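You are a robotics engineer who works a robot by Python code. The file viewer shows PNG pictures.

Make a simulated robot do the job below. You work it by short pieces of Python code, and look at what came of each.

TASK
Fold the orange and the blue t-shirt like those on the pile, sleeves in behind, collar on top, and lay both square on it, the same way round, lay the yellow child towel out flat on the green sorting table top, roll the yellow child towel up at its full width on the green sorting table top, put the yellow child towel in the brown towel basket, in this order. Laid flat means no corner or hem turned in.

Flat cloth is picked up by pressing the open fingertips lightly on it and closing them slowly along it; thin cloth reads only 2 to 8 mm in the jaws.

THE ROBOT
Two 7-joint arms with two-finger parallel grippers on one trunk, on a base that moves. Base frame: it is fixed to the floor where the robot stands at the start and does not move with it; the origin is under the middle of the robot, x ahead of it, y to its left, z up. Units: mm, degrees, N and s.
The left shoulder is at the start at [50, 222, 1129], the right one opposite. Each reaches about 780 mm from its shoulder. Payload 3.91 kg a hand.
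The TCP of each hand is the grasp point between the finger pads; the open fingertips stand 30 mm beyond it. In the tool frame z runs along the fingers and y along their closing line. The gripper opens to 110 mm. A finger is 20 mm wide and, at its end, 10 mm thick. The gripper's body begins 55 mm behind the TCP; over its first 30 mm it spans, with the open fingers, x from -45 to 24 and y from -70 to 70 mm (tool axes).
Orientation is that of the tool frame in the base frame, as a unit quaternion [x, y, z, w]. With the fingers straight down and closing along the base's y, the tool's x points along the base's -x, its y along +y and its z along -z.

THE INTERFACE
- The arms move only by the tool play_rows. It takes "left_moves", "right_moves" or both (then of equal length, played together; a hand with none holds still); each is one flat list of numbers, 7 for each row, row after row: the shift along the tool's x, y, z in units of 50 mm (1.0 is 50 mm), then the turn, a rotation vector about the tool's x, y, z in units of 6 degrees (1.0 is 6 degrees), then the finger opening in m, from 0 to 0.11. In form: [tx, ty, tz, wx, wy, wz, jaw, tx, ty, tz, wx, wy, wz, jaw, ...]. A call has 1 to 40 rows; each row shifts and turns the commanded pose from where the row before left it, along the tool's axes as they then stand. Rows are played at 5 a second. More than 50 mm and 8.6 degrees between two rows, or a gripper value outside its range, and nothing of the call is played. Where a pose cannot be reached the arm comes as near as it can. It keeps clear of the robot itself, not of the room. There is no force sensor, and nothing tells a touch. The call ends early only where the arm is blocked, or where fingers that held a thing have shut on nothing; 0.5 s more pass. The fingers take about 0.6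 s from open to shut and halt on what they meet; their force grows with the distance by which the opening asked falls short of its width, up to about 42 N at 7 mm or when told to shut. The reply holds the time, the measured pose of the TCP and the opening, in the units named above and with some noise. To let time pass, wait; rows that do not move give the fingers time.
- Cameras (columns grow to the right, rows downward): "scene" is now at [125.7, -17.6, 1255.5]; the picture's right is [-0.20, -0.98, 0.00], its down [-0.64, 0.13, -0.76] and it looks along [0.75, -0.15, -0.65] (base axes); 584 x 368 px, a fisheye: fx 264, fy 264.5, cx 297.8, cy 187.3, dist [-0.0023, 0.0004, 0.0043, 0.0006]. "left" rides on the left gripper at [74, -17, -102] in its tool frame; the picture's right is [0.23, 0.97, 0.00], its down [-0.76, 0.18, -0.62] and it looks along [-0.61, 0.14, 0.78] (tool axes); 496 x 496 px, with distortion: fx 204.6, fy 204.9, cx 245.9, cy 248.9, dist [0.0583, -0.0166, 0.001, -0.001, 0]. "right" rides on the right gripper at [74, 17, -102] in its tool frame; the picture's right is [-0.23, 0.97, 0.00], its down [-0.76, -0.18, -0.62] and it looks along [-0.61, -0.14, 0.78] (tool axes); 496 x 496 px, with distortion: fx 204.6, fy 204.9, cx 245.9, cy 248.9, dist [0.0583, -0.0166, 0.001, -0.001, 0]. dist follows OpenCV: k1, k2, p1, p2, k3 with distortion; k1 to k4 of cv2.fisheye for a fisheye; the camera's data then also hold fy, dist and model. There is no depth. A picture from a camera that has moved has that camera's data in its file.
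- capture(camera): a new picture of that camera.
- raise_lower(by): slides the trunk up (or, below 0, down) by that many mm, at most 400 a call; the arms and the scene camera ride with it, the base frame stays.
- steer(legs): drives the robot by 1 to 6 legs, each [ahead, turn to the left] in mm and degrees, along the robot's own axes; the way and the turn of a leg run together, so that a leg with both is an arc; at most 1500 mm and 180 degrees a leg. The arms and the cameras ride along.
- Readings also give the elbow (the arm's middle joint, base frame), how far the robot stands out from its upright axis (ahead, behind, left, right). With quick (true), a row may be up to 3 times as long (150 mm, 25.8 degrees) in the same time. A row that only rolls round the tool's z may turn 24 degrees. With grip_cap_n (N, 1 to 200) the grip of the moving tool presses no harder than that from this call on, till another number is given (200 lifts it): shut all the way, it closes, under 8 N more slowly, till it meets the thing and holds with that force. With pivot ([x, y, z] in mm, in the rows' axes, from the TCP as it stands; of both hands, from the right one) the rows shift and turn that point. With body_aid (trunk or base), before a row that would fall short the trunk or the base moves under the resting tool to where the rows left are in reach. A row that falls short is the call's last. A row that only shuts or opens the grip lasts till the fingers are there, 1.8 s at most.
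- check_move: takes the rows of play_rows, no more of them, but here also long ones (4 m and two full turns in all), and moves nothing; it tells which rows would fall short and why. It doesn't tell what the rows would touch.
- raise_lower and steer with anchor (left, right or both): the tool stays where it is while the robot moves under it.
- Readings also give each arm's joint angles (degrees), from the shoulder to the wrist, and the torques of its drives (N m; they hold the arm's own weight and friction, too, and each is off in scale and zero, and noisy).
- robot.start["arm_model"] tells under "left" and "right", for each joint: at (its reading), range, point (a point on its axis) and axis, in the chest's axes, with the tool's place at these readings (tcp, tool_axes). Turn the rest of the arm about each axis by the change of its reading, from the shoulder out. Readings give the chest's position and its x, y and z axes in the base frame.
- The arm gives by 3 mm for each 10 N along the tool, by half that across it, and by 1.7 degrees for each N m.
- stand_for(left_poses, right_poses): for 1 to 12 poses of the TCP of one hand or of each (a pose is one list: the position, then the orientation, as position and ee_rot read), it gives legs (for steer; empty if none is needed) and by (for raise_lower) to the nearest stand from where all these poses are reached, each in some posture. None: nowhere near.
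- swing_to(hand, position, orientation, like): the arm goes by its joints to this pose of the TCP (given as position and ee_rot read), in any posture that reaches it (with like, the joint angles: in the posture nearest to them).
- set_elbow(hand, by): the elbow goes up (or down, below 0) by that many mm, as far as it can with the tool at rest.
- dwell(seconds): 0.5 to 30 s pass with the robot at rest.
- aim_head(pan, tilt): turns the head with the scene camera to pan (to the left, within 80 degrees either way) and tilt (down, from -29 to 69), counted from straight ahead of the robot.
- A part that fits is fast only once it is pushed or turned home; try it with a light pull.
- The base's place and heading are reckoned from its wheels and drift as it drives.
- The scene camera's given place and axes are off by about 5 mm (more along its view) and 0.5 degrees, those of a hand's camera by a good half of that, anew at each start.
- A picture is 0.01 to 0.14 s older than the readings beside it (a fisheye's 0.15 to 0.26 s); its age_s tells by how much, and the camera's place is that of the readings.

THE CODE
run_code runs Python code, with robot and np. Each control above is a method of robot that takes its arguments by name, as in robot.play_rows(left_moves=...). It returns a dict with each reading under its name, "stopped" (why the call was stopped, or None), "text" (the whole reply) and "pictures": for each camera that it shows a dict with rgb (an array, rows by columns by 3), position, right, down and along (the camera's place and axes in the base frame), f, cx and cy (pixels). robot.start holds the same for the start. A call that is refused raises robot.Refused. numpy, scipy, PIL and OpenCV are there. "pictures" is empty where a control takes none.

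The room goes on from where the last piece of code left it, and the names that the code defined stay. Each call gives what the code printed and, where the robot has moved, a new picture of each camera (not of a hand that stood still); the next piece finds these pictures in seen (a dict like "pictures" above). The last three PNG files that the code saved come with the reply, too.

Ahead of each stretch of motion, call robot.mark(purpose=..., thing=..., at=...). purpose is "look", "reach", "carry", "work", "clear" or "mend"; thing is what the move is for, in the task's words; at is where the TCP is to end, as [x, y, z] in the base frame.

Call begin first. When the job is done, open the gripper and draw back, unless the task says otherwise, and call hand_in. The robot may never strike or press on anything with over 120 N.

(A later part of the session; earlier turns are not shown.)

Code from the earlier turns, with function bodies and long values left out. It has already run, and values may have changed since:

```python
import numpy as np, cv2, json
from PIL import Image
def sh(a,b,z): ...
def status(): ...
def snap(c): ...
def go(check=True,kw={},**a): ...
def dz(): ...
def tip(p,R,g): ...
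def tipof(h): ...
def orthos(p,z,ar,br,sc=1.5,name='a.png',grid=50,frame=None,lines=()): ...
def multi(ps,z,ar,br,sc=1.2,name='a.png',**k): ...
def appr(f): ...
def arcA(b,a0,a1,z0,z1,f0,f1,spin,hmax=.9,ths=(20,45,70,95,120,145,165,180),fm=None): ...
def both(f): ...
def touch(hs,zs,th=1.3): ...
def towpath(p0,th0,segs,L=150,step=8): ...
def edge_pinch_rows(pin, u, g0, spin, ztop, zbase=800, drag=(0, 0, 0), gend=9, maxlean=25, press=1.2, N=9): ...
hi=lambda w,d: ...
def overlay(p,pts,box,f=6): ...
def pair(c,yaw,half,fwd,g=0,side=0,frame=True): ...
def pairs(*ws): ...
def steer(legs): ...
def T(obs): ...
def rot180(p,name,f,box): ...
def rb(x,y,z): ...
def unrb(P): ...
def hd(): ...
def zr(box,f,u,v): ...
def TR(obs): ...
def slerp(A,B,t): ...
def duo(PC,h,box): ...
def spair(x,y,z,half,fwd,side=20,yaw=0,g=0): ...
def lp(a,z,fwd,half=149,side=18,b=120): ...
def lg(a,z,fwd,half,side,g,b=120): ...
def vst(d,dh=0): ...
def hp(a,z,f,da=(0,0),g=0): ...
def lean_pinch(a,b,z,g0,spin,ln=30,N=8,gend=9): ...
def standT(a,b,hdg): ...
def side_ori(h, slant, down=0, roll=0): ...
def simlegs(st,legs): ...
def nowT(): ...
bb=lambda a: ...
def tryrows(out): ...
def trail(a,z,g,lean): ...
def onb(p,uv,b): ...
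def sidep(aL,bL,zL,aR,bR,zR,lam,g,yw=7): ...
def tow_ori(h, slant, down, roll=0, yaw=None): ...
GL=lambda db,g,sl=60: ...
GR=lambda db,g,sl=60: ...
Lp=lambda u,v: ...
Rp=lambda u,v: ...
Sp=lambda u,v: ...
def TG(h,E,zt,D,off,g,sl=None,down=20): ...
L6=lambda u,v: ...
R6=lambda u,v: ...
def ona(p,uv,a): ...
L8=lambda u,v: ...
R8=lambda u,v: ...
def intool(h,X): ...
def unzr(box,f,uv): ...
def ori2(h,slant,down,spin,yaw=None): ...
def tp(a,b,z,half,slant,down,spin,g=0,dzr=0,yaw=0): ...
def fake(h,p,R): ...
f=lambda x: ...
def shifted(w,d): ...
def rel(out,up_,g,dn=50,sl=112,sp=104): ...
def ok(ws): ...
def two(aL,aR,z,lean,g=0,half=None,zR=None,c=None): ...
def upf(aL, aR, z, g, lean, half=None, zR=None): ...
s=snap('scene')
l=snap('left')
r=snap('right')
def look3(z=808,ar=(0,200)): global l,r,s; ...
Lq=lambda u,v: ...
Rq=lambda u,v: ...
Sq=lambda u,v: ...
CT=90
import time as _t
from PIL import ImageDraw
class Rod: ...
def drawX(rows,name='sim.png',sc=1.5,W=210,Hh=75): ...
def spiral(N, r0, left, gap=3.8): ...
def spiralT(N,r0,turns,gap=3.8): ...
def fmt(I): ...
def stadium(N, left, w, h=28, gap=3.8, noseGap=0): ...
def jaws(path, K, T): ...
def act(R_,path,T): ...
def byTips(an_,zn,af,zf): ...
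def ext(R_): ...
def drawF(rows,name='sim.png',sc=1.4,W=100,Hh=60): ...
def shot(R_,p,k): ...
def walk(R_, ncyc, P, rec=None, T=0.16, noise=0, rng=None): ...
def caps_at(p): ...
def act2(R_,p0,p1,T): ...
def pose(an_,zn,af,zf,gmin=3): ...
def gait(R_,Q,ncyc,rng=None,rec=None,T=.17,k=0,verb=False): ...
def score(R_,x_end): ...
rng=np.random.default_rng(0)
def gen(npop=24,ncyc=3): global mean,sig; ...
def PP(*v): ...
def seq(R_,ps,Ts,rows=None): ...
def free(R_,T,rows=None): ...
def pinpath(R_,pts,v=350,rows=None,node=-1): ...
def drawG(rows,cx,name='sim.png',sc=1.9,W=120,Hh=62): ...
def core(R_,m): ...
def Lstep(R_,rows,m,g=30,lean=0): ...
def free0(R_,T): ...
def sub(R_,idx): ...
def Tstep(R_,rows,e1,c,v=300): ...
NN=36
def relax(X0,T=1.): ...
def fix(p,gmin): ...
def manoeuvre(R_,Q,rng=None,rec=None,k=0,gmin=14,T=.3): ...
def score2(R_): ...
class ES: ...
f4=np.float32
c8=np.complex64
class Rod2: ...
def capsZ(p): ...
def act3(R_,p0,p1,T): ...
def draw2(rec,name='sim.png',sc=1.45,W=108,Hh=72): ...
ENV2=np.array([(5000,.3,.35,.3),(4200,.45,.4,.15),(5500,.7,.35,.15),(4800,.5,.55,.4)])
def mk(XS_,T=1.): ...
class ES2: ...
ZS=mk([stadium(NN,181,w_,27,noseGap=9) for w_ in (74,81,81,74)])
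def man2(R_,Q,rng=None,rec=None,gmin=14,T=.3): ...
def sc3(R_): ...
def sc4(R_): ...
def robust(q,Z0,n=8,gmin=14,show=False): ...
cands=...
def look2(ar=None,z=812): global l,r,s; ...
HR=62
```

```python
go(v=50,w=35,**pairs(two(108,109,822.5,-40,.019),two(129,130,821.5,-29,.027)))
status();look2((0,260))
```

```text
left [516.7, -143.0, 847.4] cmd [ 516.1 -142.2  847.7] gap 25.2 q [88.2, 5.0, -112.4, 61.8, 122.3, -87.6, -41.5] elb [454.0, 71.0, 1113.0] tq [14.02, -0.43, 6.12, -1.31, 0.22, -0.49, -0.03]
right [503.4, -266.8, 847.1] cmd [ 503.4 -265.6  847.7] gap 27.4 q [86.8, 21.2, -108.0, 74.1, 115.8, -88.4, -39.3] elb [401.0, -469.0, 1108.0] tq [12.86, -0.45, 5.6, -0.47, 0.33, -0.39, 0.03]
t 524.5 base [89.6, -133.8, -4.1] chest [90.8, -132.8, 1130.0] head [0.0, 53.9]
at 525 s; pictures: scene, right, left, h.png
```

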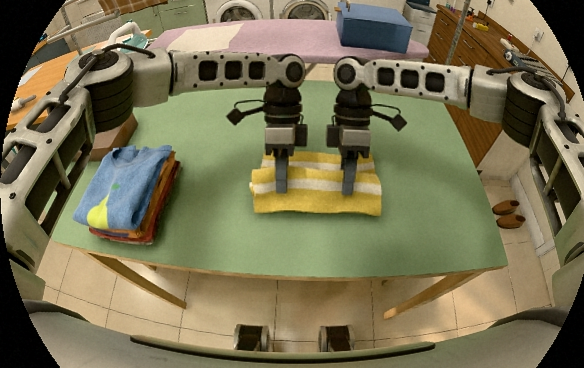

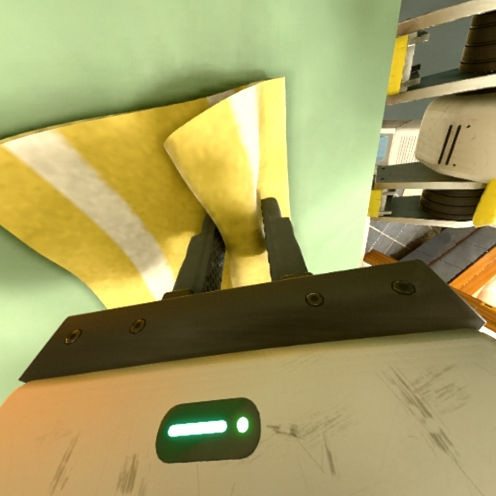

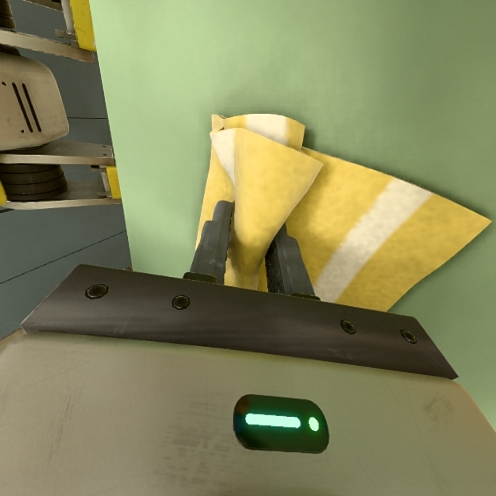

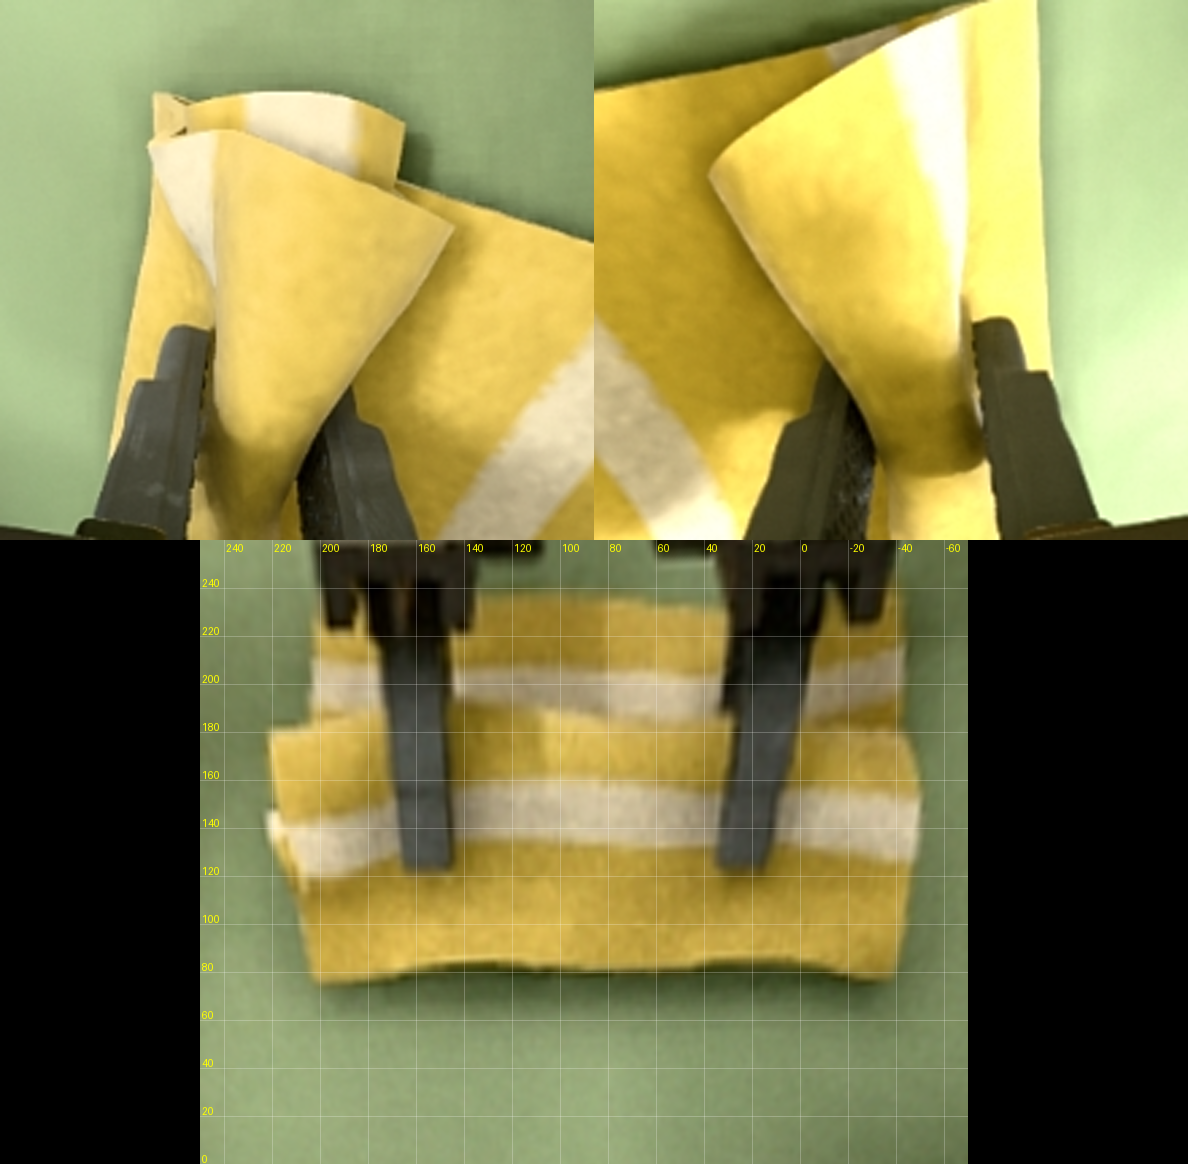

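```python
def step2(s,C=None,VC=None):
    Z,V,dt=s.Z,s.V,s.dt
    if s.c%12==0: s.near()
    s.c+=1
    E=Z[:,1:]-Z[:,:-1];L=np.abs(E);Tn=E/L;dv=(V[:,1:]-V[:,:-1])*Tn.conj()
    th=np.angle(Tn[:,1:]*Tn[:,:-1].conj());s.th=th;om=dv.imag/L
    M=np.zeros((s.K,s.N),f4);M[:,1:-1]=s.B/s.ds*(th+.002*(om[:,1:]-om[:,:-1]))
    f=((s.ks*(L-s.ds)+.1*s.m/dt*dv.real)+1j*((M[:,:-1]-M[:,1:])/L)).astype(c8)*Tn
    F=np.zeros_like(Z);F[:,:-1]=f;F[:,1:]-=f;F.imag-=s.wt
    Zr=Z.ravel();Vr=V.ravel();J=s.J;A=Zr[J];Ej=Zr[J+1]-A;D=Z-A;q=np.clip((D/Ej).real,0,1);R=D-q*Ej;d=np.abs(R)+1e-6;n=R/d
    vj=Vr[J];vr=(V-vj-q*(Vr[J+1]-vj))*n.conj()
    fn=np.maximum(s.kc*(s.t-d)-.05*s.m/dt*vr.real,0)*((d<s.t)&s.ok);lim=s.muc*fn/(s.kc*.5);s.u=np.minimum(np.maximum(s.u+vr.imag*dt,-lim),lim)
    fc=(fn-(.5j*s.kc)*s.u).astype(c8)*n;F+=fc[0]+fc[1]
    on=np.flatnonzero(fn);fo=fc.ravel()[on];qo=q.ravel()[on];jo=s.Jr[on];idx=np.r_[jo,jo+1];ww=np.r_[fo*(1-qo),fo*qo];KN=s.K*s.N
    F.real-=np.bincount(idx,ww.real,KN).reshape(s.K,s.N);F.imag-=np.bincount(idx,ww.imag,KN).reshape(s.K,s.N)
    p=s.t/2-Z.imag;fn=np.maximum(s.kc*2*p-.1*s.m/dt*V.imag,0)*(p>0);lim=s.mut*fn/s.kc
    s.ut=np.minimum(np.maximum(s.ut+V.real*dt,-lim),lim);F.imag+=fn;F.real-=s.kc*s.ut
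    Dl=Z[0::2]-Z[1::2];Tm=np.empty_like(Dl);Ts=Tn[0::2]+Tn[1::2];Tm[:,:-1]=Ts;Tm[:,-1]=0;Tm[:,1:]+=Ts;Tm/=np.abs(Tm)+1e-3
    g=(Dl*s.kn+Tm*((Dl*Tm.conj()).real*s.kt[0::2]))*s.wt;F[1::2]+=g;F[0::2]-=s.ra*g
    if C is not None:
        P=C[:,0,:,None];e=C[:,1,:,None]-P;D=Z[0::2]-P;q=np.clip((D/e).real,0,1);R=D-q*e;d=np.abs(R)+1e-6;n=R/d
        vr=((V[0::2]-VC[:,0,:,None]-q*(VC[:,1]-VC[:,0])[...,None])*n.conj()).imag
        fn=np.maximum(s.kc*2*(5+s.t/2-d),0);lim=s.muf*fn/s.kc;s.uf=np.minimum(np.maximum(s.uf+vr*dt,-lim),lim)
        ff=(fn-1j*s.kc*s.uf)*n;F[0::2]+=ff[0]+ff[1]
    V+=F*f4(dt/s.m);V*=f4(1-12*dt);Z+=V*f4(dt)
Rod2.step=step2
_old=Rod2.__init__
def init2(s,Z,E,**k):
    _old(s,Z,E,**k);s.muf,s.kn,s.ra=[s.E[:,i].astype(f4)[:,None] for i in (4,5,6)]
Rod2.__init__=init2
# B, mu cloth, mu table, shear, mu finger, normal tie, width ratio
ENV2=np.array([(5000,.3,.35,.3,2,.03,3),(5000,.5,.4,.3,1.2,.03,1.5),(6500,.5,.4,.8,1.2,.06,2),(6500,.35,.4,.8,2,.06,2),(8000,.5,.4,.3,2,.03,2),(5500,.7,.4,.15,2,.03,2)])
Z0=mk([stadium(NN,181,77,27,noseGap=9)]*len(ENV2))
real=[[39,9.5,2,95],[20,8,4,56],[11,16,10,18],[28,24,-22,14],[44,22.5,-49,14],[65,22.5,-40,19],[86,21.5,-29,26]]
def replay(Z0,path,T=.35,rec=None,R_=None,start=None):
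    R_=R_ or Rod2(Z0,np.tile(ENV2,(len(Z0)//2//len(ENV2),1)));K=R_.K//2;ps=[np.array(p,float)[:,None]*np.ones(K) for p in path]
    ps=[ps[0]+np.array([0,35,0,0])[:,None] if start is None else np.array(start,float)[:,None]*np.ones(K)]+ps
    for p0,p1 in zip(ps[:-1],ps[1:]):
        act3(R_,p0,p1,T)
        if rec is not None: rec.append((R_.X,caps_at(p1)))
    return R_
rec=[];RN=replay(Z0,real,rec=rec);print(RN.txt(),RN.ext()[0].round());draw2(rec,sc=1.9)
```

```text
1.50/79x23/200 1.50/79x23/201 1.53/77x27/201 1.53/77x26/203 1.55/76x29/202 1.50/78x25/200
2.00/75x41/165 2.00/74x38/166 2.01/71x43/165 1.99/75x51/165 1.94/76x49/164 2.21/72x36/164 [35. 35. 36. 37. 38. 37.]
at 525 s; pictures: sim.png
```

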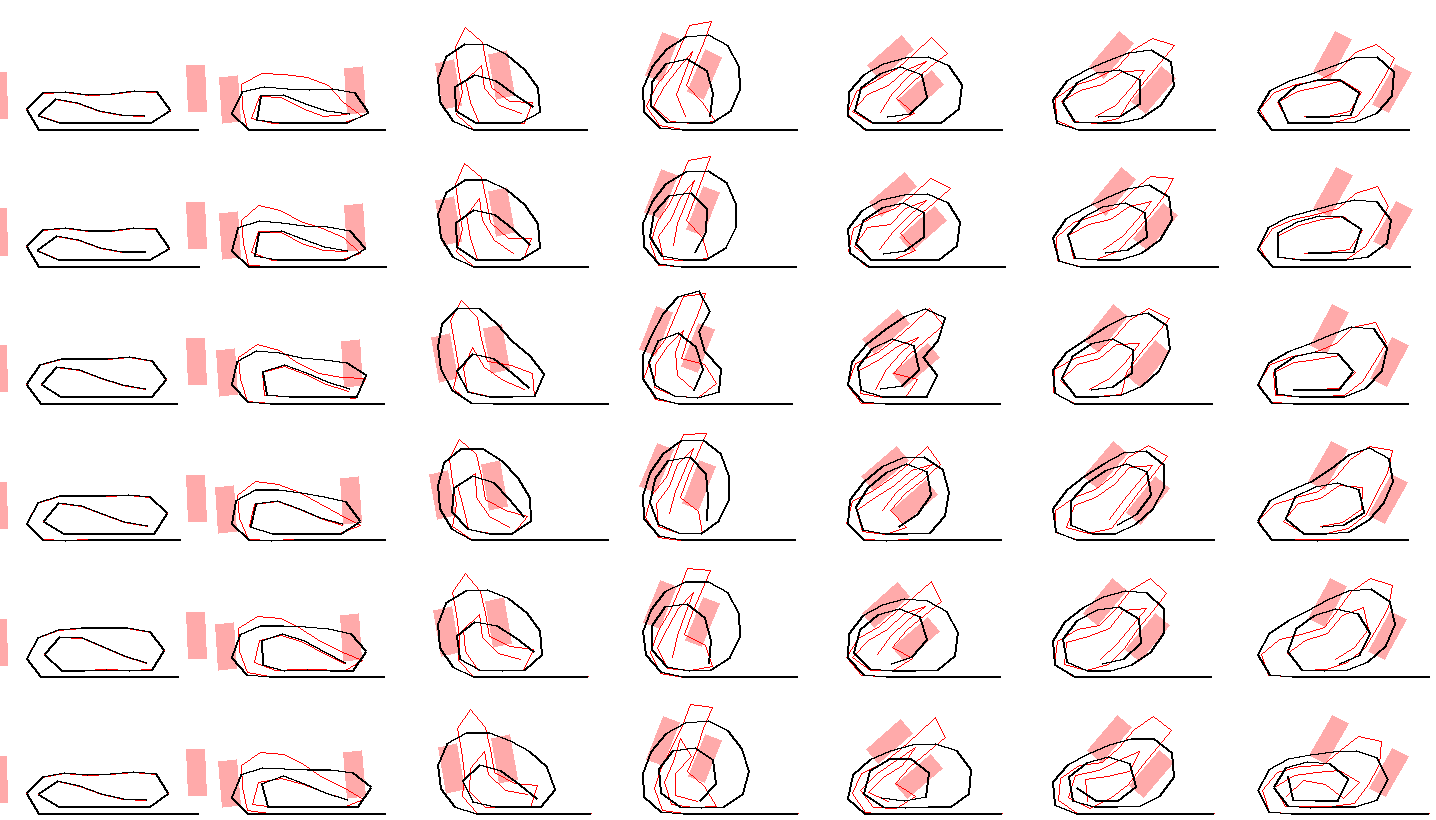

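```python
Z0=mk([stadium(NN,181,w_,27,noseGap=g_) for w_,g_ in ((86,12),(76,12),(84,14),(78,12),(82,14),(88,12))])
rec=[];RN=replay(Z0,real,rec=rec);print(RN.txt(),RN.ext()[0].round());draw2(rec,'sim1.png',sc=1.5)
def clone(R_,n):
    Q=Rod2(np.tile(R_.Z,(n,1)),np.tile(R_.E,(n,1)));Q.u=np.tile(R_.u,(1,n,1));Q.ut=np.tile(R_.ut,(n,1));Q.uf=np.tile(R_.uf,(1,n,1));return Q
def cont(R_,Q,start,rng=None,rec=None,gmin=14,T=.3,lift=True):
    K=R_.K//2;W=Q.reshape(K,-1,4).transpose(1,2,0).copy()
    if rng: W[:,0]+=rng.normal(0,1.5,K);W[:,1]+=rng.normal(0,.8,K)
    ps=[np.array(start,float)[:,None]*np.ones(K)]+[fix2(p,gmin) for p in W];ps.append(ps[-1]+np.array([0,35,0,0])[:,None]);R_.best=0
    for i,(p0,p1) in enumerate(zip(ps[:-1],ps[1:])):
        act3(R_,p0,p1,T);tu,wig=R_.turns();R_.best=np.maximum(R_.best,tu-.3*wig)
        if rec is not None: rec.append((R_.X,caps_at(p1)))
    R_.run(.6)
    if rec is not None: rec.append((R_.X,None))
def fix2(p,gmin):
    a,z,L,g=p;L=np.clip(L,-50,35);g=np.clip(g,gmin,105);sL=np.sin(np.radians(L))
    z=np.maximum(z,np.where(L<0,8.5,2.5)+(g/2+10)*np.abs(sL));z=np.maximum(z,8.5+g/2*-sL)
    return np.array([a,z,L,g])
class ES3:
    def __init__(s,mean,sig,R_,start,sc,**kw): s.mean=np.array(mean,float).ravel();s.sig=np.tile(np.array(sig,float),len(s.mean)//4);s.R=R_;s.start=start;s.sc=sc;s.kw=kw
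    def gen(s,npop=24):
        Q=s.mean+s.sig*rng.normal(size=(npop,len(s.mean)));Q[0]=s.mean;m=s.R.K//2
        R_=clone(s.R,npop);cont(R_,np.repeat(Q,m,0),s.start,rng,**s.kw)
        S=s.sc(R_).reshape(npop,-1);J=S.mean(1)*.8+S.min(1)*.2;o=np.argsort(-J)[:6];wt=np.log(6.5)-np.log(np.arange(1,7));wt/=wt.sum()
        d=Q[o]-s.mean;s.mean=s.mean+wt@d;s.sig=np.sqrt(.88*s.sig**2+.12*(wt@d**2));print('%.2f/%.2f'%(J[0],J[o[0]]),end=' ');s.best=Q[o[0]]
    def show(s,q=None,name='sim.png'):
        q=s.mean if q is None else np.ravel(q).astype(float);m=s.R.K//2;R_=clone(s.R,1);rec=[]
        cont(R_,np.tile(q,(m,1)),s.start,None,rec,**s.kw);print();print(R_.txt());draw2(rec,name,sc=1.5)
        print(np.array([fix2(p[:,None],s.kw.get('gmin',14))[:,0] for p in q.reshape(-1,4)]).round(0).astype(int).tolist());return R_
def sc5(R_):
    n,w,h=R_.ext();tu,wig=R_.turns();return np.nan_to_num(.85*tu+.15*R_.best+2.5*h/w-.5*wig-.003*np.maximum(0,R_.Z[1::2,-1].real-n-60),nan=-1)
t0=_t.time()
E1=ES3([[60,22,-40,20],[75,22,-15,50],[110,22,0,50],[135,18,15,30]],[12,3,10,10],RN,real[-1],sc5)
for i in range(14): E1.gen(24)
E1.show();print(_t.time()-t0)
Rr=clone(RN,1);cont(Rr,np.tile(np.array([118,17,15,18.]),(6,1)),real[-1]);print('plan',Rr.txt(),sc5(Rr).mean())
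```

```text
1.51/85x23/195 1.50/78x23/204 1.53/83x26/193 1.54/79x26/201 1.56/80x29/193 1.54/85x24/195
2.00/77x48/157 1.89/86x45/167 2.03/73x50/155 1.98/75x51/165 1.89/88x50/155 1.45/88x32/157 [38. 37. 39. 37. 38. 39.]
2.04/2.09 2.03/2.08 2.02/2.10 1.91/2.07 1.89/2.07 2.01/2.10 1.89/2.26 2.03/2.26 2.24/2.34 2.31/2.34 2.28/2.33 2.27/2.41 2.10/2.40 2.32/2.35 
2.00/91x27/129 2.00/97x29/145 2.00/84x32/143 2.00/86x32/146 2.00/99x33/125 1.50/103x23/130
[[74, 21, -48, 14], [91, 18, 10, 14], [82, 24, 19, 22], [164, 22, 14, 34]]
81.48376631736755
plan 2.00/88x29/143 2.00/104x29/154 2.00/80x33/146 2.00/85x32/156 1.00/133x24/157 1.55/134x21/154 2.1659741
at 525 s; pictures: sim1.png, sim.png
```

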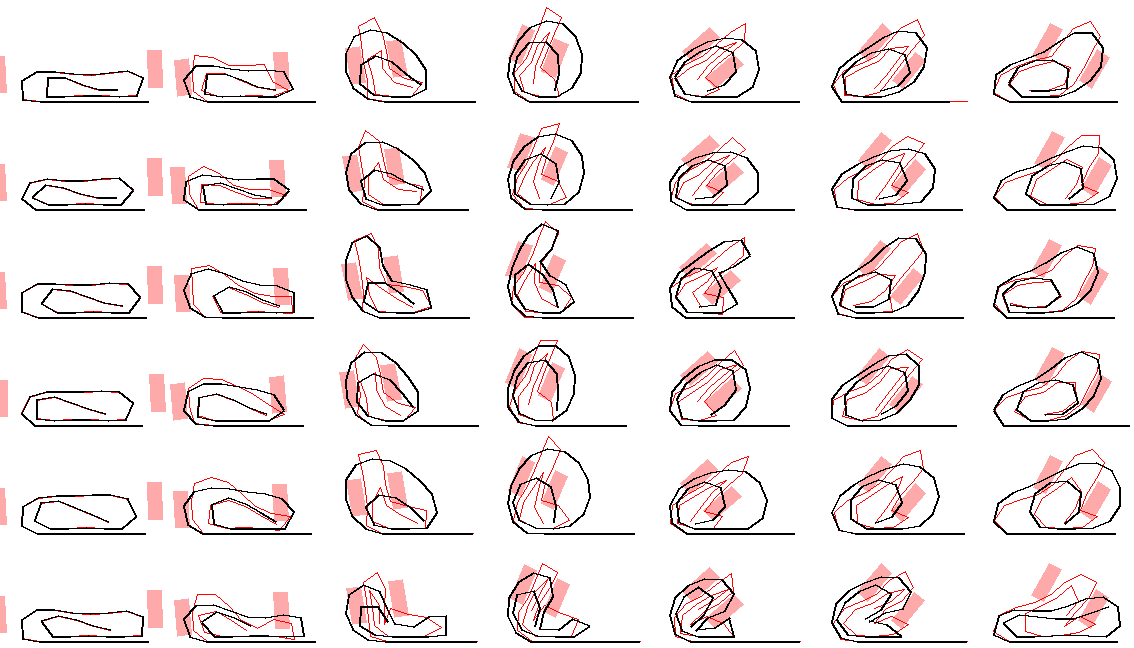

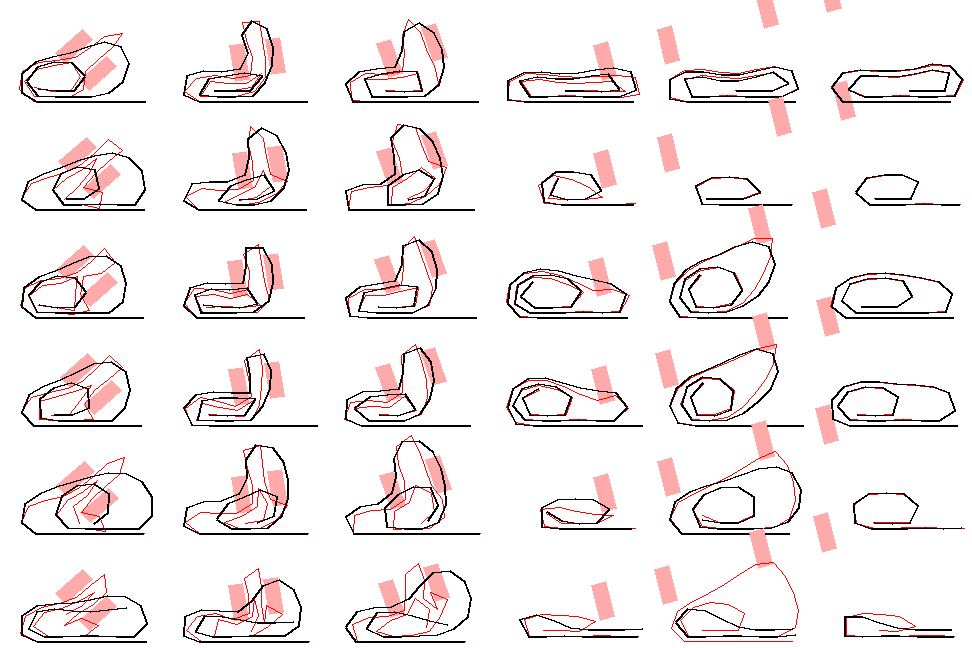

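```python
import types
_src='''
def fingers(s,C,VC,Z,V,F,dt):
    P=C[:,0,:,None];e=C[:,1,:,None]-P;D=Z[0::2]-P;q=np.clip((D/e).real,0,1);R=D-q*e;d=np.abs(R)+1e-6;n=R/d
'''
def step3(s,C=None,VC=None):
    if C is not None and s.uf.shape[0]!=len(C): s.uf=np.concatenate([s.uf,np.zeros_like(s.uf)])[:len(C)]
    if C is not None and len(C)==4:
        Z,V,dt=s.Z,s.V,s.dt
        P=C[:,0,:,None];e=C[:,1,:,None]-P;D=Z[0::2]-P;q=np.clip((D/e).real,0,1);R=D-q*e;d=np.abs(R)+1e-6;n=R/d
        vr=((V[0::2]-VC[:,0,:,None]-q*(VC[:,1]-VC[:,0])[...,None])*n.conj()).imag
        fn=np.maximum(s.kc*1.2*(5+s.t/2-d),0);lim=s.muf*fn/(s.kc*.6);s.uf=np.minimum(np.maximum(s.uf+vr*dt,-lim),lim)
        V[0::2]+=(((fn-.6j*s.kc*s.uf)*n).sum(0)*f4(dt/s.m)).astype(c8);return step2(s)
    return step2(s,C,VC)
Rod2.step=step3
def act4(R_,A0,A1,B0,B1,T):
    m=max(int(T/R_.dt)//20,1);cc=lambda u:np.concatenate([capsZ(A0+(A1-A0)*u),capsZ(B0+(B1-B0)*u)]);C0=cc(0)
    for i in range(m):
        C1=cc((i+1)/m);V=(C1-C0)/f4(20*R_.dt)
        for j in range(20): R_.step(C0+V*f4((j+1)*R_.dt),V)
        C0=C1
def draw4(rec,name='sim.png',sc=1.4,W=90,Hh=85):
    K=len(rec[0][0])//2;im=Image.new('RGB',(int(W*sc*len(rec)),int(Hh*sc*K)),'white');d=ImageDraw.Draw(im)
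    for j,(X,C) in enumerate(rec):
        for i in range(K):
            o=np.array([X[2*i+1,:,0].min()-12,0]);m=lambda P:[(j*W*sc+x*sc,(i+1)*Hh*sc-4-y*sc) for x,y in P]
            if C is not None:
                for k in range(len(C)): P,Q=C[k,:,i];d.line(m([P-o-(Q-P)*.05,P+(Q-P)*.25-o]),fill=(255,170,170),width=int(10*sc))
            for k,col,wd in ((0,'red',1),(1,'black',2)):
                P=X[2*i+k]-o;ok=P[:,0]<W-3;e=len(P) if ok.all() else np.argmin(ok);d.line(m(P[:max(e,2)]),fill=col,width=wd)
    im.save(name)
ENV2=np.array([(5000,.3,.35,.3,1.5,.03,3),(5000,.5,.4,.3,1.2,.03,2),(6500,.5,.4,.8,1.2,.06,2),(6500,.35,.4,.5,1.5,.06,3),(8000,.5,.4,.3,1.5,.03,2),(5500,.6,.4,.2,1.5,.03,2)])
Z0=mk([stadium(NN,181,w_,27,noseGap=g_) for w_,g_ in ((86,12),(76,12),(84,14),(78,12),(82,14),(78,12))]);RN=replay(Z0,real);print(RN.txt())
def hoh(RN,g0=16,dg=2,zc=36,Lp=35,Lm=-45,dep=10,adv=12,ns=6,G=76,rec=None,T=.3):
    R_=clone(RN,1);K=R_.K//2;o=np.ones(K)
    def P(ac,L,g,zc=zc,dep=dep):
        Lr=np.radians(L);return np.array([(ac+dep*np.sin(Lr))*o,(zc-dep*np.cos(Lr))*o,L*o,g*o])
    up=np.array([0,300,0,0])[:,None];cur=np.array(real[-1],float)[:,None]*o
    for p in ([75,22,-38,14],[44,23,-49,14],[25,26,-47,14]):
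        p=np.array(p,float)[:,None]*o;act3(R_,cur,p,T);cur=p
    A=cur;ac=25+10*.73;g=g0
    for i in range(ns):
        n,w,h=R_.ext();Zs=R_.Z[1::2,:22];cx=(Zs.real.min(1)+Zs.real.max(1))/2
        ac=float(np.mean(cx));B0=P(ac,Lp,G,zc=zc-4);B0[1]=np.maximum(B0[1],3+(G/2+10)*np.sin(np.radians(Lp)));Bu=B0+np.array([0,60,0,0])[:,None]
        act4(R_,A,A,Bu,B0,T*.7)
        B1=P(ac,Lp,42,zc=zc-4);A1=A.copy();A1[3]=np.maximum(A[3],26);act4(R_,A,A1,B0,B1,T)
        B2=P(ac,Lp,g,zc=zc-2);A2=A1.copy();A2[3]=66;A2[1]+=10;A2[0]+=6;A2[2]+=10;act4(R_,A1,A2,B1,B2,T)
        A3=A2+np.array([60,60,0,0])[:,None];act4(R_,A2,A3,B2,B2,T*.6)
        if rec is not None: rec.append((R_.X,caps_at(B2)))
        A3=A3+up;B3=P(ac+adv/2,(Lp+Lm)/2,g,zc=zc+2);B4=P(ac+adv,Lm,g);act4(R_,A3,A3,B2,B3,T);act4(R_,A3,A3,B3,B4,T)
        if rec is not None: rec.append((R_.X,caps_at(B4)))
        A=B4;g+=dg;R_.uf=np.concatenate([R_.uf[2:],0*R_.uf[2:]]);print(i,R_.txt())
    A1=A.copy();A1[1]=24;A1[2]=-25;A2=A1+np.array([14,4,15,45])[:,None];act4(R_,A,A1,A3,A3,T);act4(R_,A1,A2,A3,A3,T*1.5);act4(R_,A2,A2+up*.2,A3,A3,T);R_.run(.6)
    if rec is not None: rec.append((R_.X,None))
    print('end',R_.txt(),R_.turns()[1].round(2));return R_
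t0=_t.time();rec=[];hoh(RN,rec=rec);draw4(rec,sc=1.3);print(_t.time()-t0)
```

```text
1.51/85x23/195 1.50/78x23/204 1.53/83x26/193 1.54/79x26/201 1.56/80x29/193 1.51/79x24/199
2.00/75x46/157 1.91/87x45/167 2.03/73x50/155 1.95/76x48/165 1.90/89x50/155 2.00/73x37/164
0 1.50/77x40/183 1.59/88x35/179 1.97/74x48/171 2.13/53x56/162 1.92/68x52/152 2.17/68x43/172
1 1.50/90x22/177 1.51/96x21/177 2.00/77x42/155 2.09/60x54/151 2.01/70x48/141 2.33/71x40/159
2 1.50/91x23/165 1.50/97x23/169 2.03/90x31/149 2.18/67x53/138 2.07/70x47/126 2.38/72x38/143
3 1.50/93x23/152 1.50/95x21/162 2.01/88x32/142 2.01/79x36/134 2.22/71x48/108 2.46/74x33/141
4 1.50/97x24/144 1.50/98x23/155 2.01/90x31/136 2.02/90x29/122 2.32/73x47/99 2.45/75x35/139
5 1.50/95x22/139 1.50/98x23/145 2.00/89x32/132 2.02/90x30/111 2.43/79x35/98 2.53/76x32/133
end 1.47/99x24/130 1.50/99x22/132 2.00/88x32/131 2.00/90x31/101 2.00/79x37/102 2.00/77x31/133 [0.4 0.3 0.  0.1 0.  0. ]
6.43996524810791
at 525 s; pictures: sim.png
```

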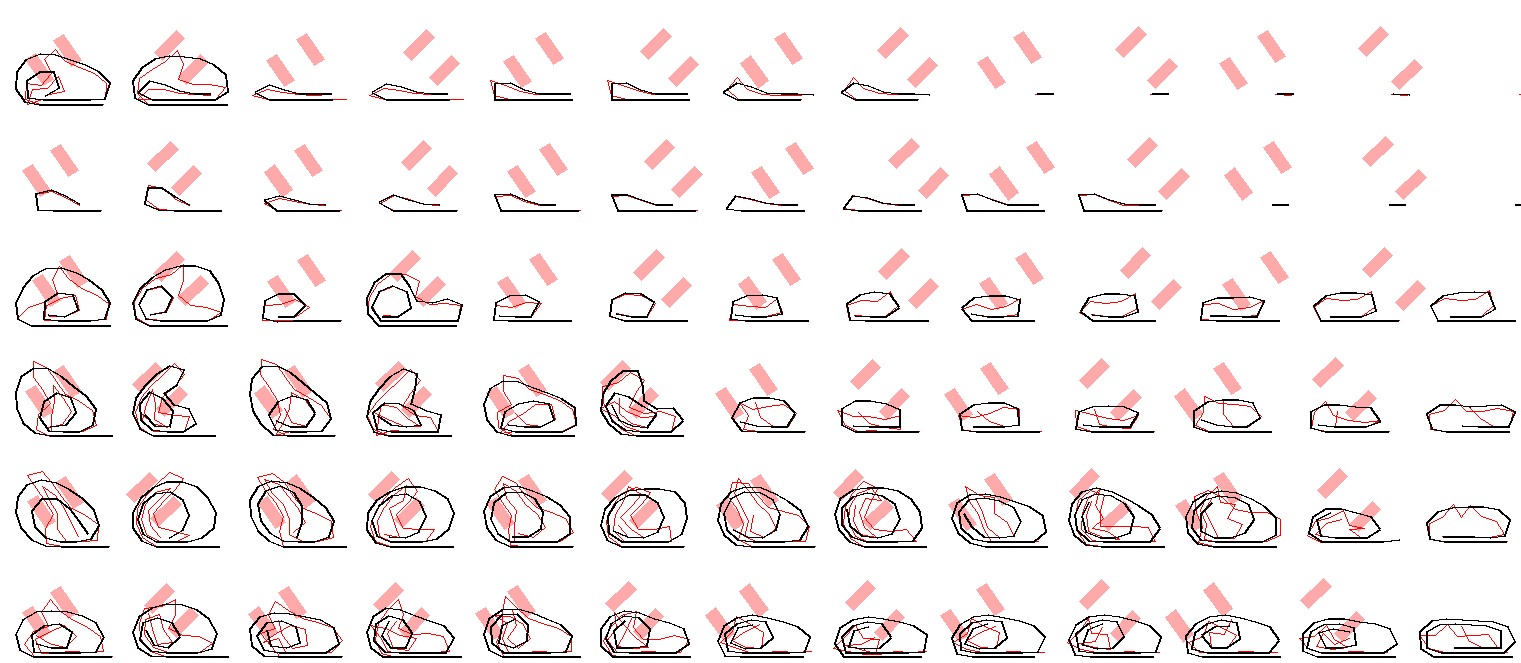

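```python
def sc6(R_,wt=56):
    n,w,h=R_.ext();tu,wig=R_.turns();rem=R_.Z[1::2,-1].real-n
    return np.nan_to_num(.7*tu+.3*R_.best-.025*np.maximum(0,w-wt)-.5*wig-.002*np.maximum(0,rem-200),nan=-1)
Z1=mk([spiralT(NN,r_,1.75) for r_ in (13.5,14,14.5,14,15,14)],2.)
R1=Rod2(Z1,ENV2).run(.1)
t0=_t.time()
F1=ES3([[26,9,3,68],[14,11,15,30],[12,18,25,12],[38,24,-48,12],[50,22,-20,36],[80,20,-5,40],[110,20,5,36],[135,20,10,30]],[7,2.5,9,7],R1,[26,50,3,68],sc6,gmin=10,T=.25)
F1.sig[:4]=[1,1,2,2]
for i in range(16): F1.gen(24)
F1.show();print(_t.time()-t0)
```

```text
1.00/53x27/324 1.00/52x27/314 1.00/54x29/320 1.00/53x29/323 1.00/52x32/313 1.00/54x27/323
0.75/0.87 0.84/0.86 0.85/0.85 0.77/0.82 0.81/0.81 0.80/0.82 0.81/0.88 0.83/0.88 0.78/0.85 0.77/0.85 0.90/0.90 0.89/0.91 0.87/0.90 1.02/1.02 0.87/0.94 0.90/0.92 
1.00/62x26/301 1.00/49x27/325 1.00/52x29/322 1.00/60x29/301 1.00/56x32/303 1.00/53x28/322
[[24, 11, 8, 72], [7, 6, 7, 37], [18, 14, 27, 10], [36, 20, -48, 10], [36, 14, 1, 41], [80, 26, -15, 44], [126, 20, -6, 26], [139, 24, 14, 35]]
117.93330216407776
at 525 s; pictures: sim.png
```

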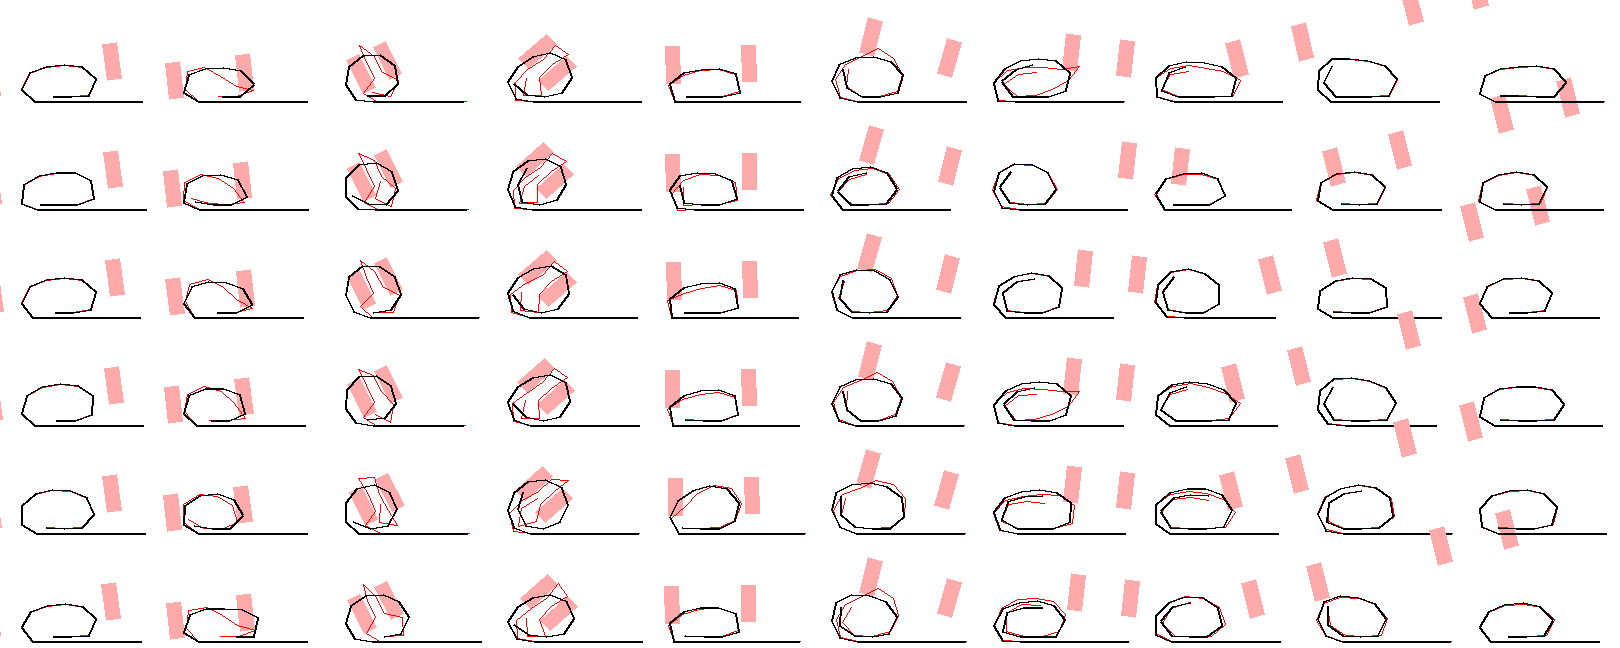

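```python
def cycles(R_,Q,A,nc,rng=None,rec=None,T=.22,g0=12,dg=2.5,verb=False):
    K=R_.K//2;W0=Q.reshape(K,-1,4).transpose(1,2,0);up=np.array([0,1,0,0])[:,None]
    for c in range(nc):
        n,w,h=R_.ext();e=rng.normal(0,1.5,K) if rng else 0;ez=rng.normal(0,.7,K) if rng else 0;gm=g0+dg*c
        w=np.minimum(w,92);B0=fix2(np.array([n+w/2+e,W0[0,1]+ez,np.clip(W0[0,2],-3,10),w+12]),gm);B1=B0.copy();B1[3]=w-10
        if A is None: act3(R_,B0+40*up,B0,T*.7);act3(R_,B0,B1,T*.6)
        else:
            act4(R_,A,A,B0+40*up,B0,T*.7);act4(R_,A,A,B0,B1,T*.6);act4(R_,A,A+40*up,B1,B1,T*.6);R_.uf=R_.uf[2:].copy()
        cur=B1;sc=1+.06*c
        for j in range(1,len(W0)):
            p=W0[j].copy();p[0]=n+p[0]*sc+e;p[1]=p[1]+ez+(1.8*c if j>=3 else 0);p[3]=p[3]+dg*c;p=fix2(p,gm);act3(R_,cur,p,T);cur=p
            if rec is not None and (c<2 or j==len(W0)-1): rec.append((R_.X,caps_at(p)))
        A=cur
        if verb: print(c,R_.txt())
    R_.held=(R_.turns(),R_.ext(),R_.Z[1::2,-1].real-R_.ext()[0])
    if verb:
        act3(R_,A,A+40*up,T);R_.run(.6);print('free',R_.txt());rec.append((R_.X,None))
def scC(R_):
    (tu,wig),(n,w,h),rem=R_.held;rolled=422-rem
    return np.nan_to_num(tu-.5*wig-.03*np.maximum(0,(w+h)/2-(39+4*(tu-1)))+.001*rolled,nan=-1)
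class ES4:
    def __init__(s,mean,sig,R_,nc,A=None,**kw): s.mean=np.array(mean,float).ravel();s.sig=np.tile(np.array(sig,float),len(s.mean)//4);s.R=R_;s.nc=nc;s.A=A;s.kw=kw
    def a(s,K): return None if s.A is None else np.array(s.A,float)[:,None]*np.ones(K)
    def gen(s,npop=20):
        Q=s.mean+s.sig*rng.normal(size=(npop,len(s.mean)));Q[0]=s.mean;m=s.R.K//2
        R_=clone(s.R,npop);cycles(R_,np.repeat(Q,m,0),s.a(npop*m),s.nc,rng,**s.kw)
        S=scC(R_).reshape(npop,-1);J=S.mean(1)*.8+S.min(1)*.2;o=np.argsort(-J)[:5];wt=np.log(5.5)-np.log(np.arange(1,6));wt/=wt.sum()
        d=Q[o]-s.mean;s.mean=s.mean+wt@d;s.sig=np.sqrt(.88*s.sig**2+.12*(wt@d**2));print('%.2f/%.2f'%(J[0],J[o[0]]),end=' ');s.best=Q[o[0]]
    def show(s,q=None,nc=None,name='sim.png',R_=None):
        q=s.mean if q is None else np.ravel(q).astype(float);R_=clone(R_ or s.R,1);m=R_.K//2;rec=[];print()
        cycles(R_,np.tile(q,(m,1)),s.a(m),nc or s.nc,None,rec,verb=True,**s.kw);draw4(rec,name,sc=1.2,W=92,Hh=70)
        print(np.array([fix2(p[:,None],12)[:,0] for p in q.reshape(-1,4)]).round(0).astype(int).tolist());return R_
ENV2=np.array([(5000,.3,.35,.3,1.5,.03,3),(5000,.55,.4,.25,1.2,.03,2),(6500,.5,.4,.8,1.5,.06,2),(7000,.4,.45,.4,2,.04,3)])
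Z1=mk([spiralT(NN,r_,1.75) for r_ in (13.5,14,14.5,15)],2.);R1=Rod2(Z1,ENV2).run(.1)
G1=ES4([[26,10,6,68],[10,9,8,34],[16,15,25,12],[36,21,-48,12],[40,19,-10,42],[80,23,-8,44]],[6,2.2,7,6],R1,3)
t0=_t.time()
for i in range(12): G1.gen(20)
G1.show(nc=5);print(_t.time()-t0)
```

```text
1.00/53x27/324 1.00/52x27/314 1.00/54x29/320 1.00/54x30/315
1.40/1.61 0.71/1.46 1.55/1.91 1.78/1.85 1.68/1.96 1.85/1.85 2.01/2.01 1.98/1.98 1.95/1.95 1.82/2.11 1.85/2.18 2.13/2.13 
0 1.05/61x23/291 1.50/53x27/275 1.31/58x31/277 1.16/64x29/276
1 1.46/69x28/247 1.71/56x32/236 1.58/61x30/236 1.59/61x30/228
2 1.57/81x26/205 2.07/60x30/189 2.00/60x33/186 2.00/63x32/177
3 1.48/88x23/166 2.58/56x35/142 2.41/64x37/135 2.30/70x33/125
4 1.46/98x29/117 3.08/59x37/93 2.62/65x39/85 2.56/71x35/70
free 1.44/101x26/118 3.01/61x36/99 2.55/66x36/100 2.60/70x39/69
[[27, 8, 7, 73], [15, 7, 10, 34], [11, 13, 25, 21], [34, 21, -49, 12], [35, 14, -6, 27], [105, 18, -15, 49]]
91.48676347732544
at 525 s; pictures: sim.png
```

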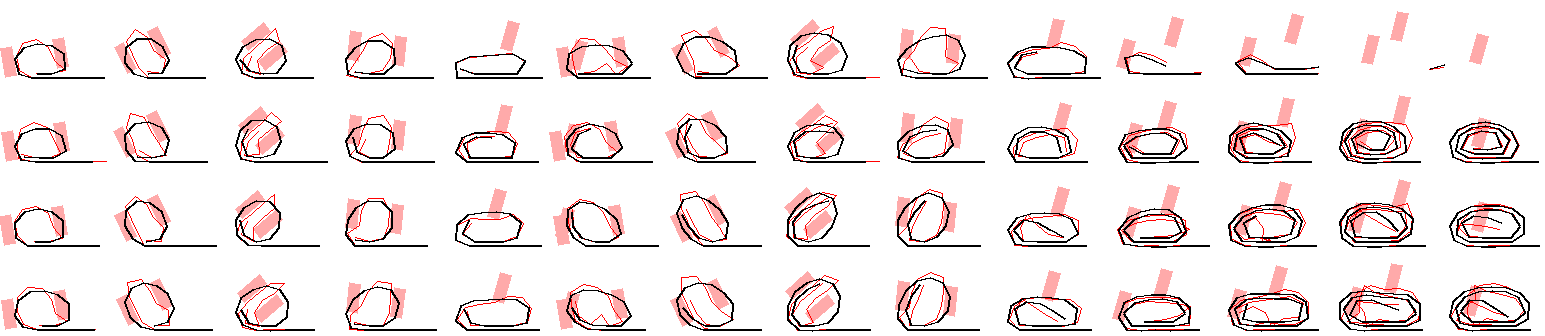

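```python
Z0=mk([stadium(NN,181,w_,27,noseGap=g_) for w_,g_ in ((78,12),(84,14),(80,12),(82,14))]);RN=replay(Z0,real);print(RN.txt())
def sc7(R_):
    n,w,h=R_.ext();tu,wig=R_.turns();return np.nan_to_num(tu-.5*wig-.03*np.maximum(0,(w+h)/2-44),nan=-1)
def contH(R_,Q,start,rng=None,rec=None,gmin=14,T=.25):
    K=R_.K//2;W=Q.reshape(K,-1,4).transpose(1,2,0).copy()
    if rng: W[:,0]+=rng.normal(0,1.5,K);W[:,1]+=rng.normal(0,.8,K)
    ps=[np.array(start,float)[:,None]*np.ones(K)]+[fix2(p,gmin) for p in W]
    for p0,p1 in zip(ps[:-1],ps[1:]):
        act3(R_,p0,p1,T)
        if rec is not None: rec.append((R_.X,caps_at(p1)))
    R_.last=p1
_cont=cont;cont=contH
t0=_t.time()
E2=ES3([[60,22,-38,16],[20,23,-40,16],[18,16,-5,36],[55,20,-10,48],[95,20,-12,52]],[10,2.5,9,7],RN,real[-1],sc7)
for i in range(14): E2.gen(28)
RE=E2.show(name='sim1.png');cont=_cont
G2=ES4(G1.mean.reshape(-1,4)*[1.15,1,1,1]+[0,0,0,3],[6,2.2,7,6],RE,2,A=RE.last[:,0],g0=16)
for i in range(10): G2.gen(24)
G2.show(nc=3);print(_t.time()-t0)
```

```text
1.51/80x23/200 1.50/84x23/194 1.53/78x26/193 1.55/81x27/193
2.00/74x39/165 2.00/88x49/157 1.90/77x56/156 1.91/88x52/155
0.85/1.23 1.12/1.26 1.17/1.23 1.11/1.34 1.27/1.30 1.20/1.37 1.19/1.35 1.29/1.38 1.36/1.42 1.32/1.36 1.32/1.42 1.35/1.56 1.41/1.44 1.45/1.45 
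2.00/77x31/199 1.52/93x25/194 2.00/75x32/167 1.58/93x40/177
[[75, 22, -50, 14], [-6, 22, -50, 14], [43, 25, -4, 29], [59, 10, -3, 31], [55, 21, -18, 45]]
0.73/2.06 1.79/2.41 0.32/2.55 2.52/2.63 1.69/2.54 2.47/2.47 2.70/2.70 1.57/2.54 2.56/2.72 2.17/2.74 
0 2.29/64x35/156 2.07/73x32/155 2.61/69x34/127 2.04/80x34/135
1 2.62/68x37/94 2.53/75x32/101 3.02/64x39/81 2.51/75x36/83
2 3.22/68x40/32 3.11/69x38/45 3.39/68x41/18 3.03/69x40/32
free 3.01/74x33/31 3.01/69x36/48 3.50/70x39/20 3.10/70x38/24
[[35, 7, 3, 56], [14, 13, -7, 49], [9, 17, 28, 41], [29, 21, -48, 12], [36, 19, -14, 20], [125, 22, -24, 44]]
98.95090103149414
at 525 s; pictures: sim1.png, sim.png
```

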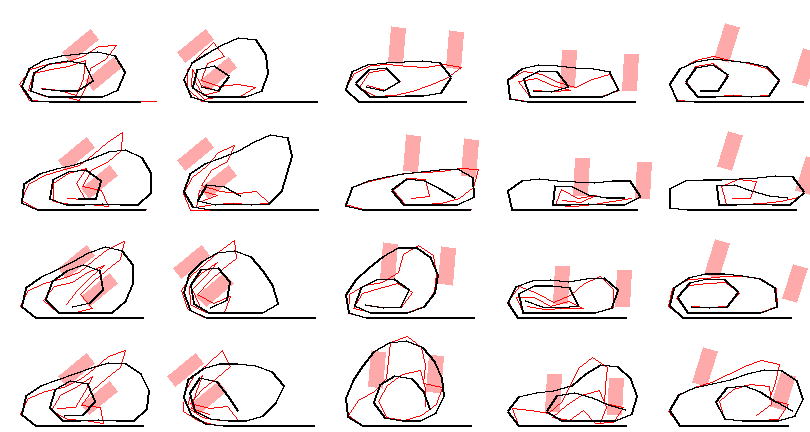

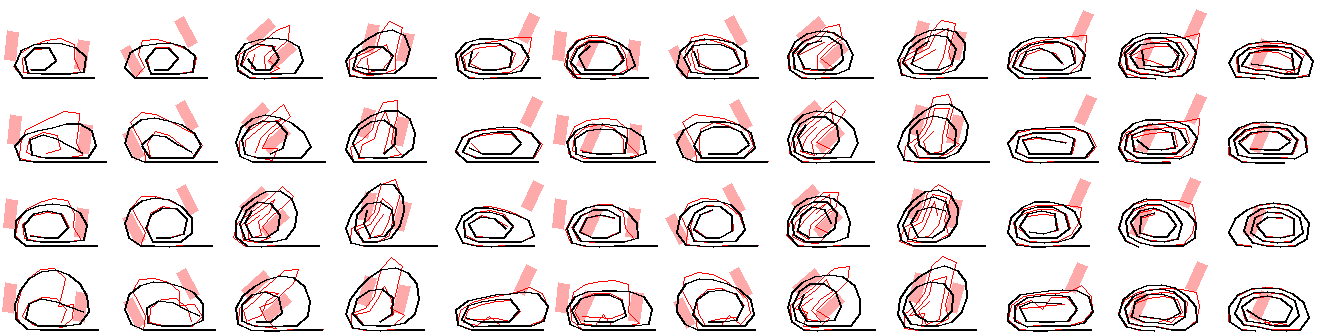

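```python
ZW=np.concatenate([mk([stadium(NN,181,w_,27,noseGap=g_) for w_,g_ in ((78,12),(84,14),(88,16),(82,14))]),mk([stadium(NN,l_,w_,28,noseGap=g_) for l_,w_,g_ in ((160,90,16),(170,76,10),(185,76,14),(150,86,14))])])
RW=Rod2(ZW,np.tile(ENV2,(2,1))).run(.1)
G3=ES4(G2.mean,[4.5,1.8,5,4.5],RW,2,g0=15)
t0=_t.time()
for i in range(14): G3.gen(20)
G3.show(nc=3);print(_t.time()-t0)
```

```text
1.51/80x23/200 1.50/84x23/194 1.55/87x26/199 1.55/81x27/193
1.50/92x22/174 1.50/76x23/205 1.53/76x26/203 1.51/87x26/179
2.20/2.64 2.26/2.65 2.55/2.55 2.69/2.69 2.33/2.66 2.28/2.68 2.62/2.64 2.13/2.64 2.64/2.73 2.66/2.66 2.69/2.71 2.27/2.68 2.66/2.69 2.22/2.68 
0 2.10/69x31/163 2.09/69x30/153 2.13/71x32/159 2.07/72x33/151 2.04/77x29/131 2.21/64x33/163 2.21/63x34/153 2.10/69x33/133
1 2.61/64x35/109 2.62/67x36/101 2.55/69x35/108 2.53/67x38/102 2.58/70x36/81 2.58/64x35/119 2.55/67x36/107 2.58/68x38/84
2 3.02/67x38/59 3.40/65x37/33 2.52/77x36/68 3.00/70x38/48 3.03/72x37/19 3.02/66x38/70 3.01/80x37/44 3.02/69x40/33
free 3.01/69x37/63 3.47/65x38/21 2.57/77x34/72 3.00/70x38/47 2.68/88x31/1 3.02/68x36/68 3.06/80x36/35 3.06/72x37/28
[[24, 8, 1, 60], [9, 6, 5, 58], [4, 18, 27, 47], [37, 23, -46, 12], [53, 17, -14, 19], [127, 21, -14, 56]]
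124.76008677482605
at 525 s; pictures: sim.png
```

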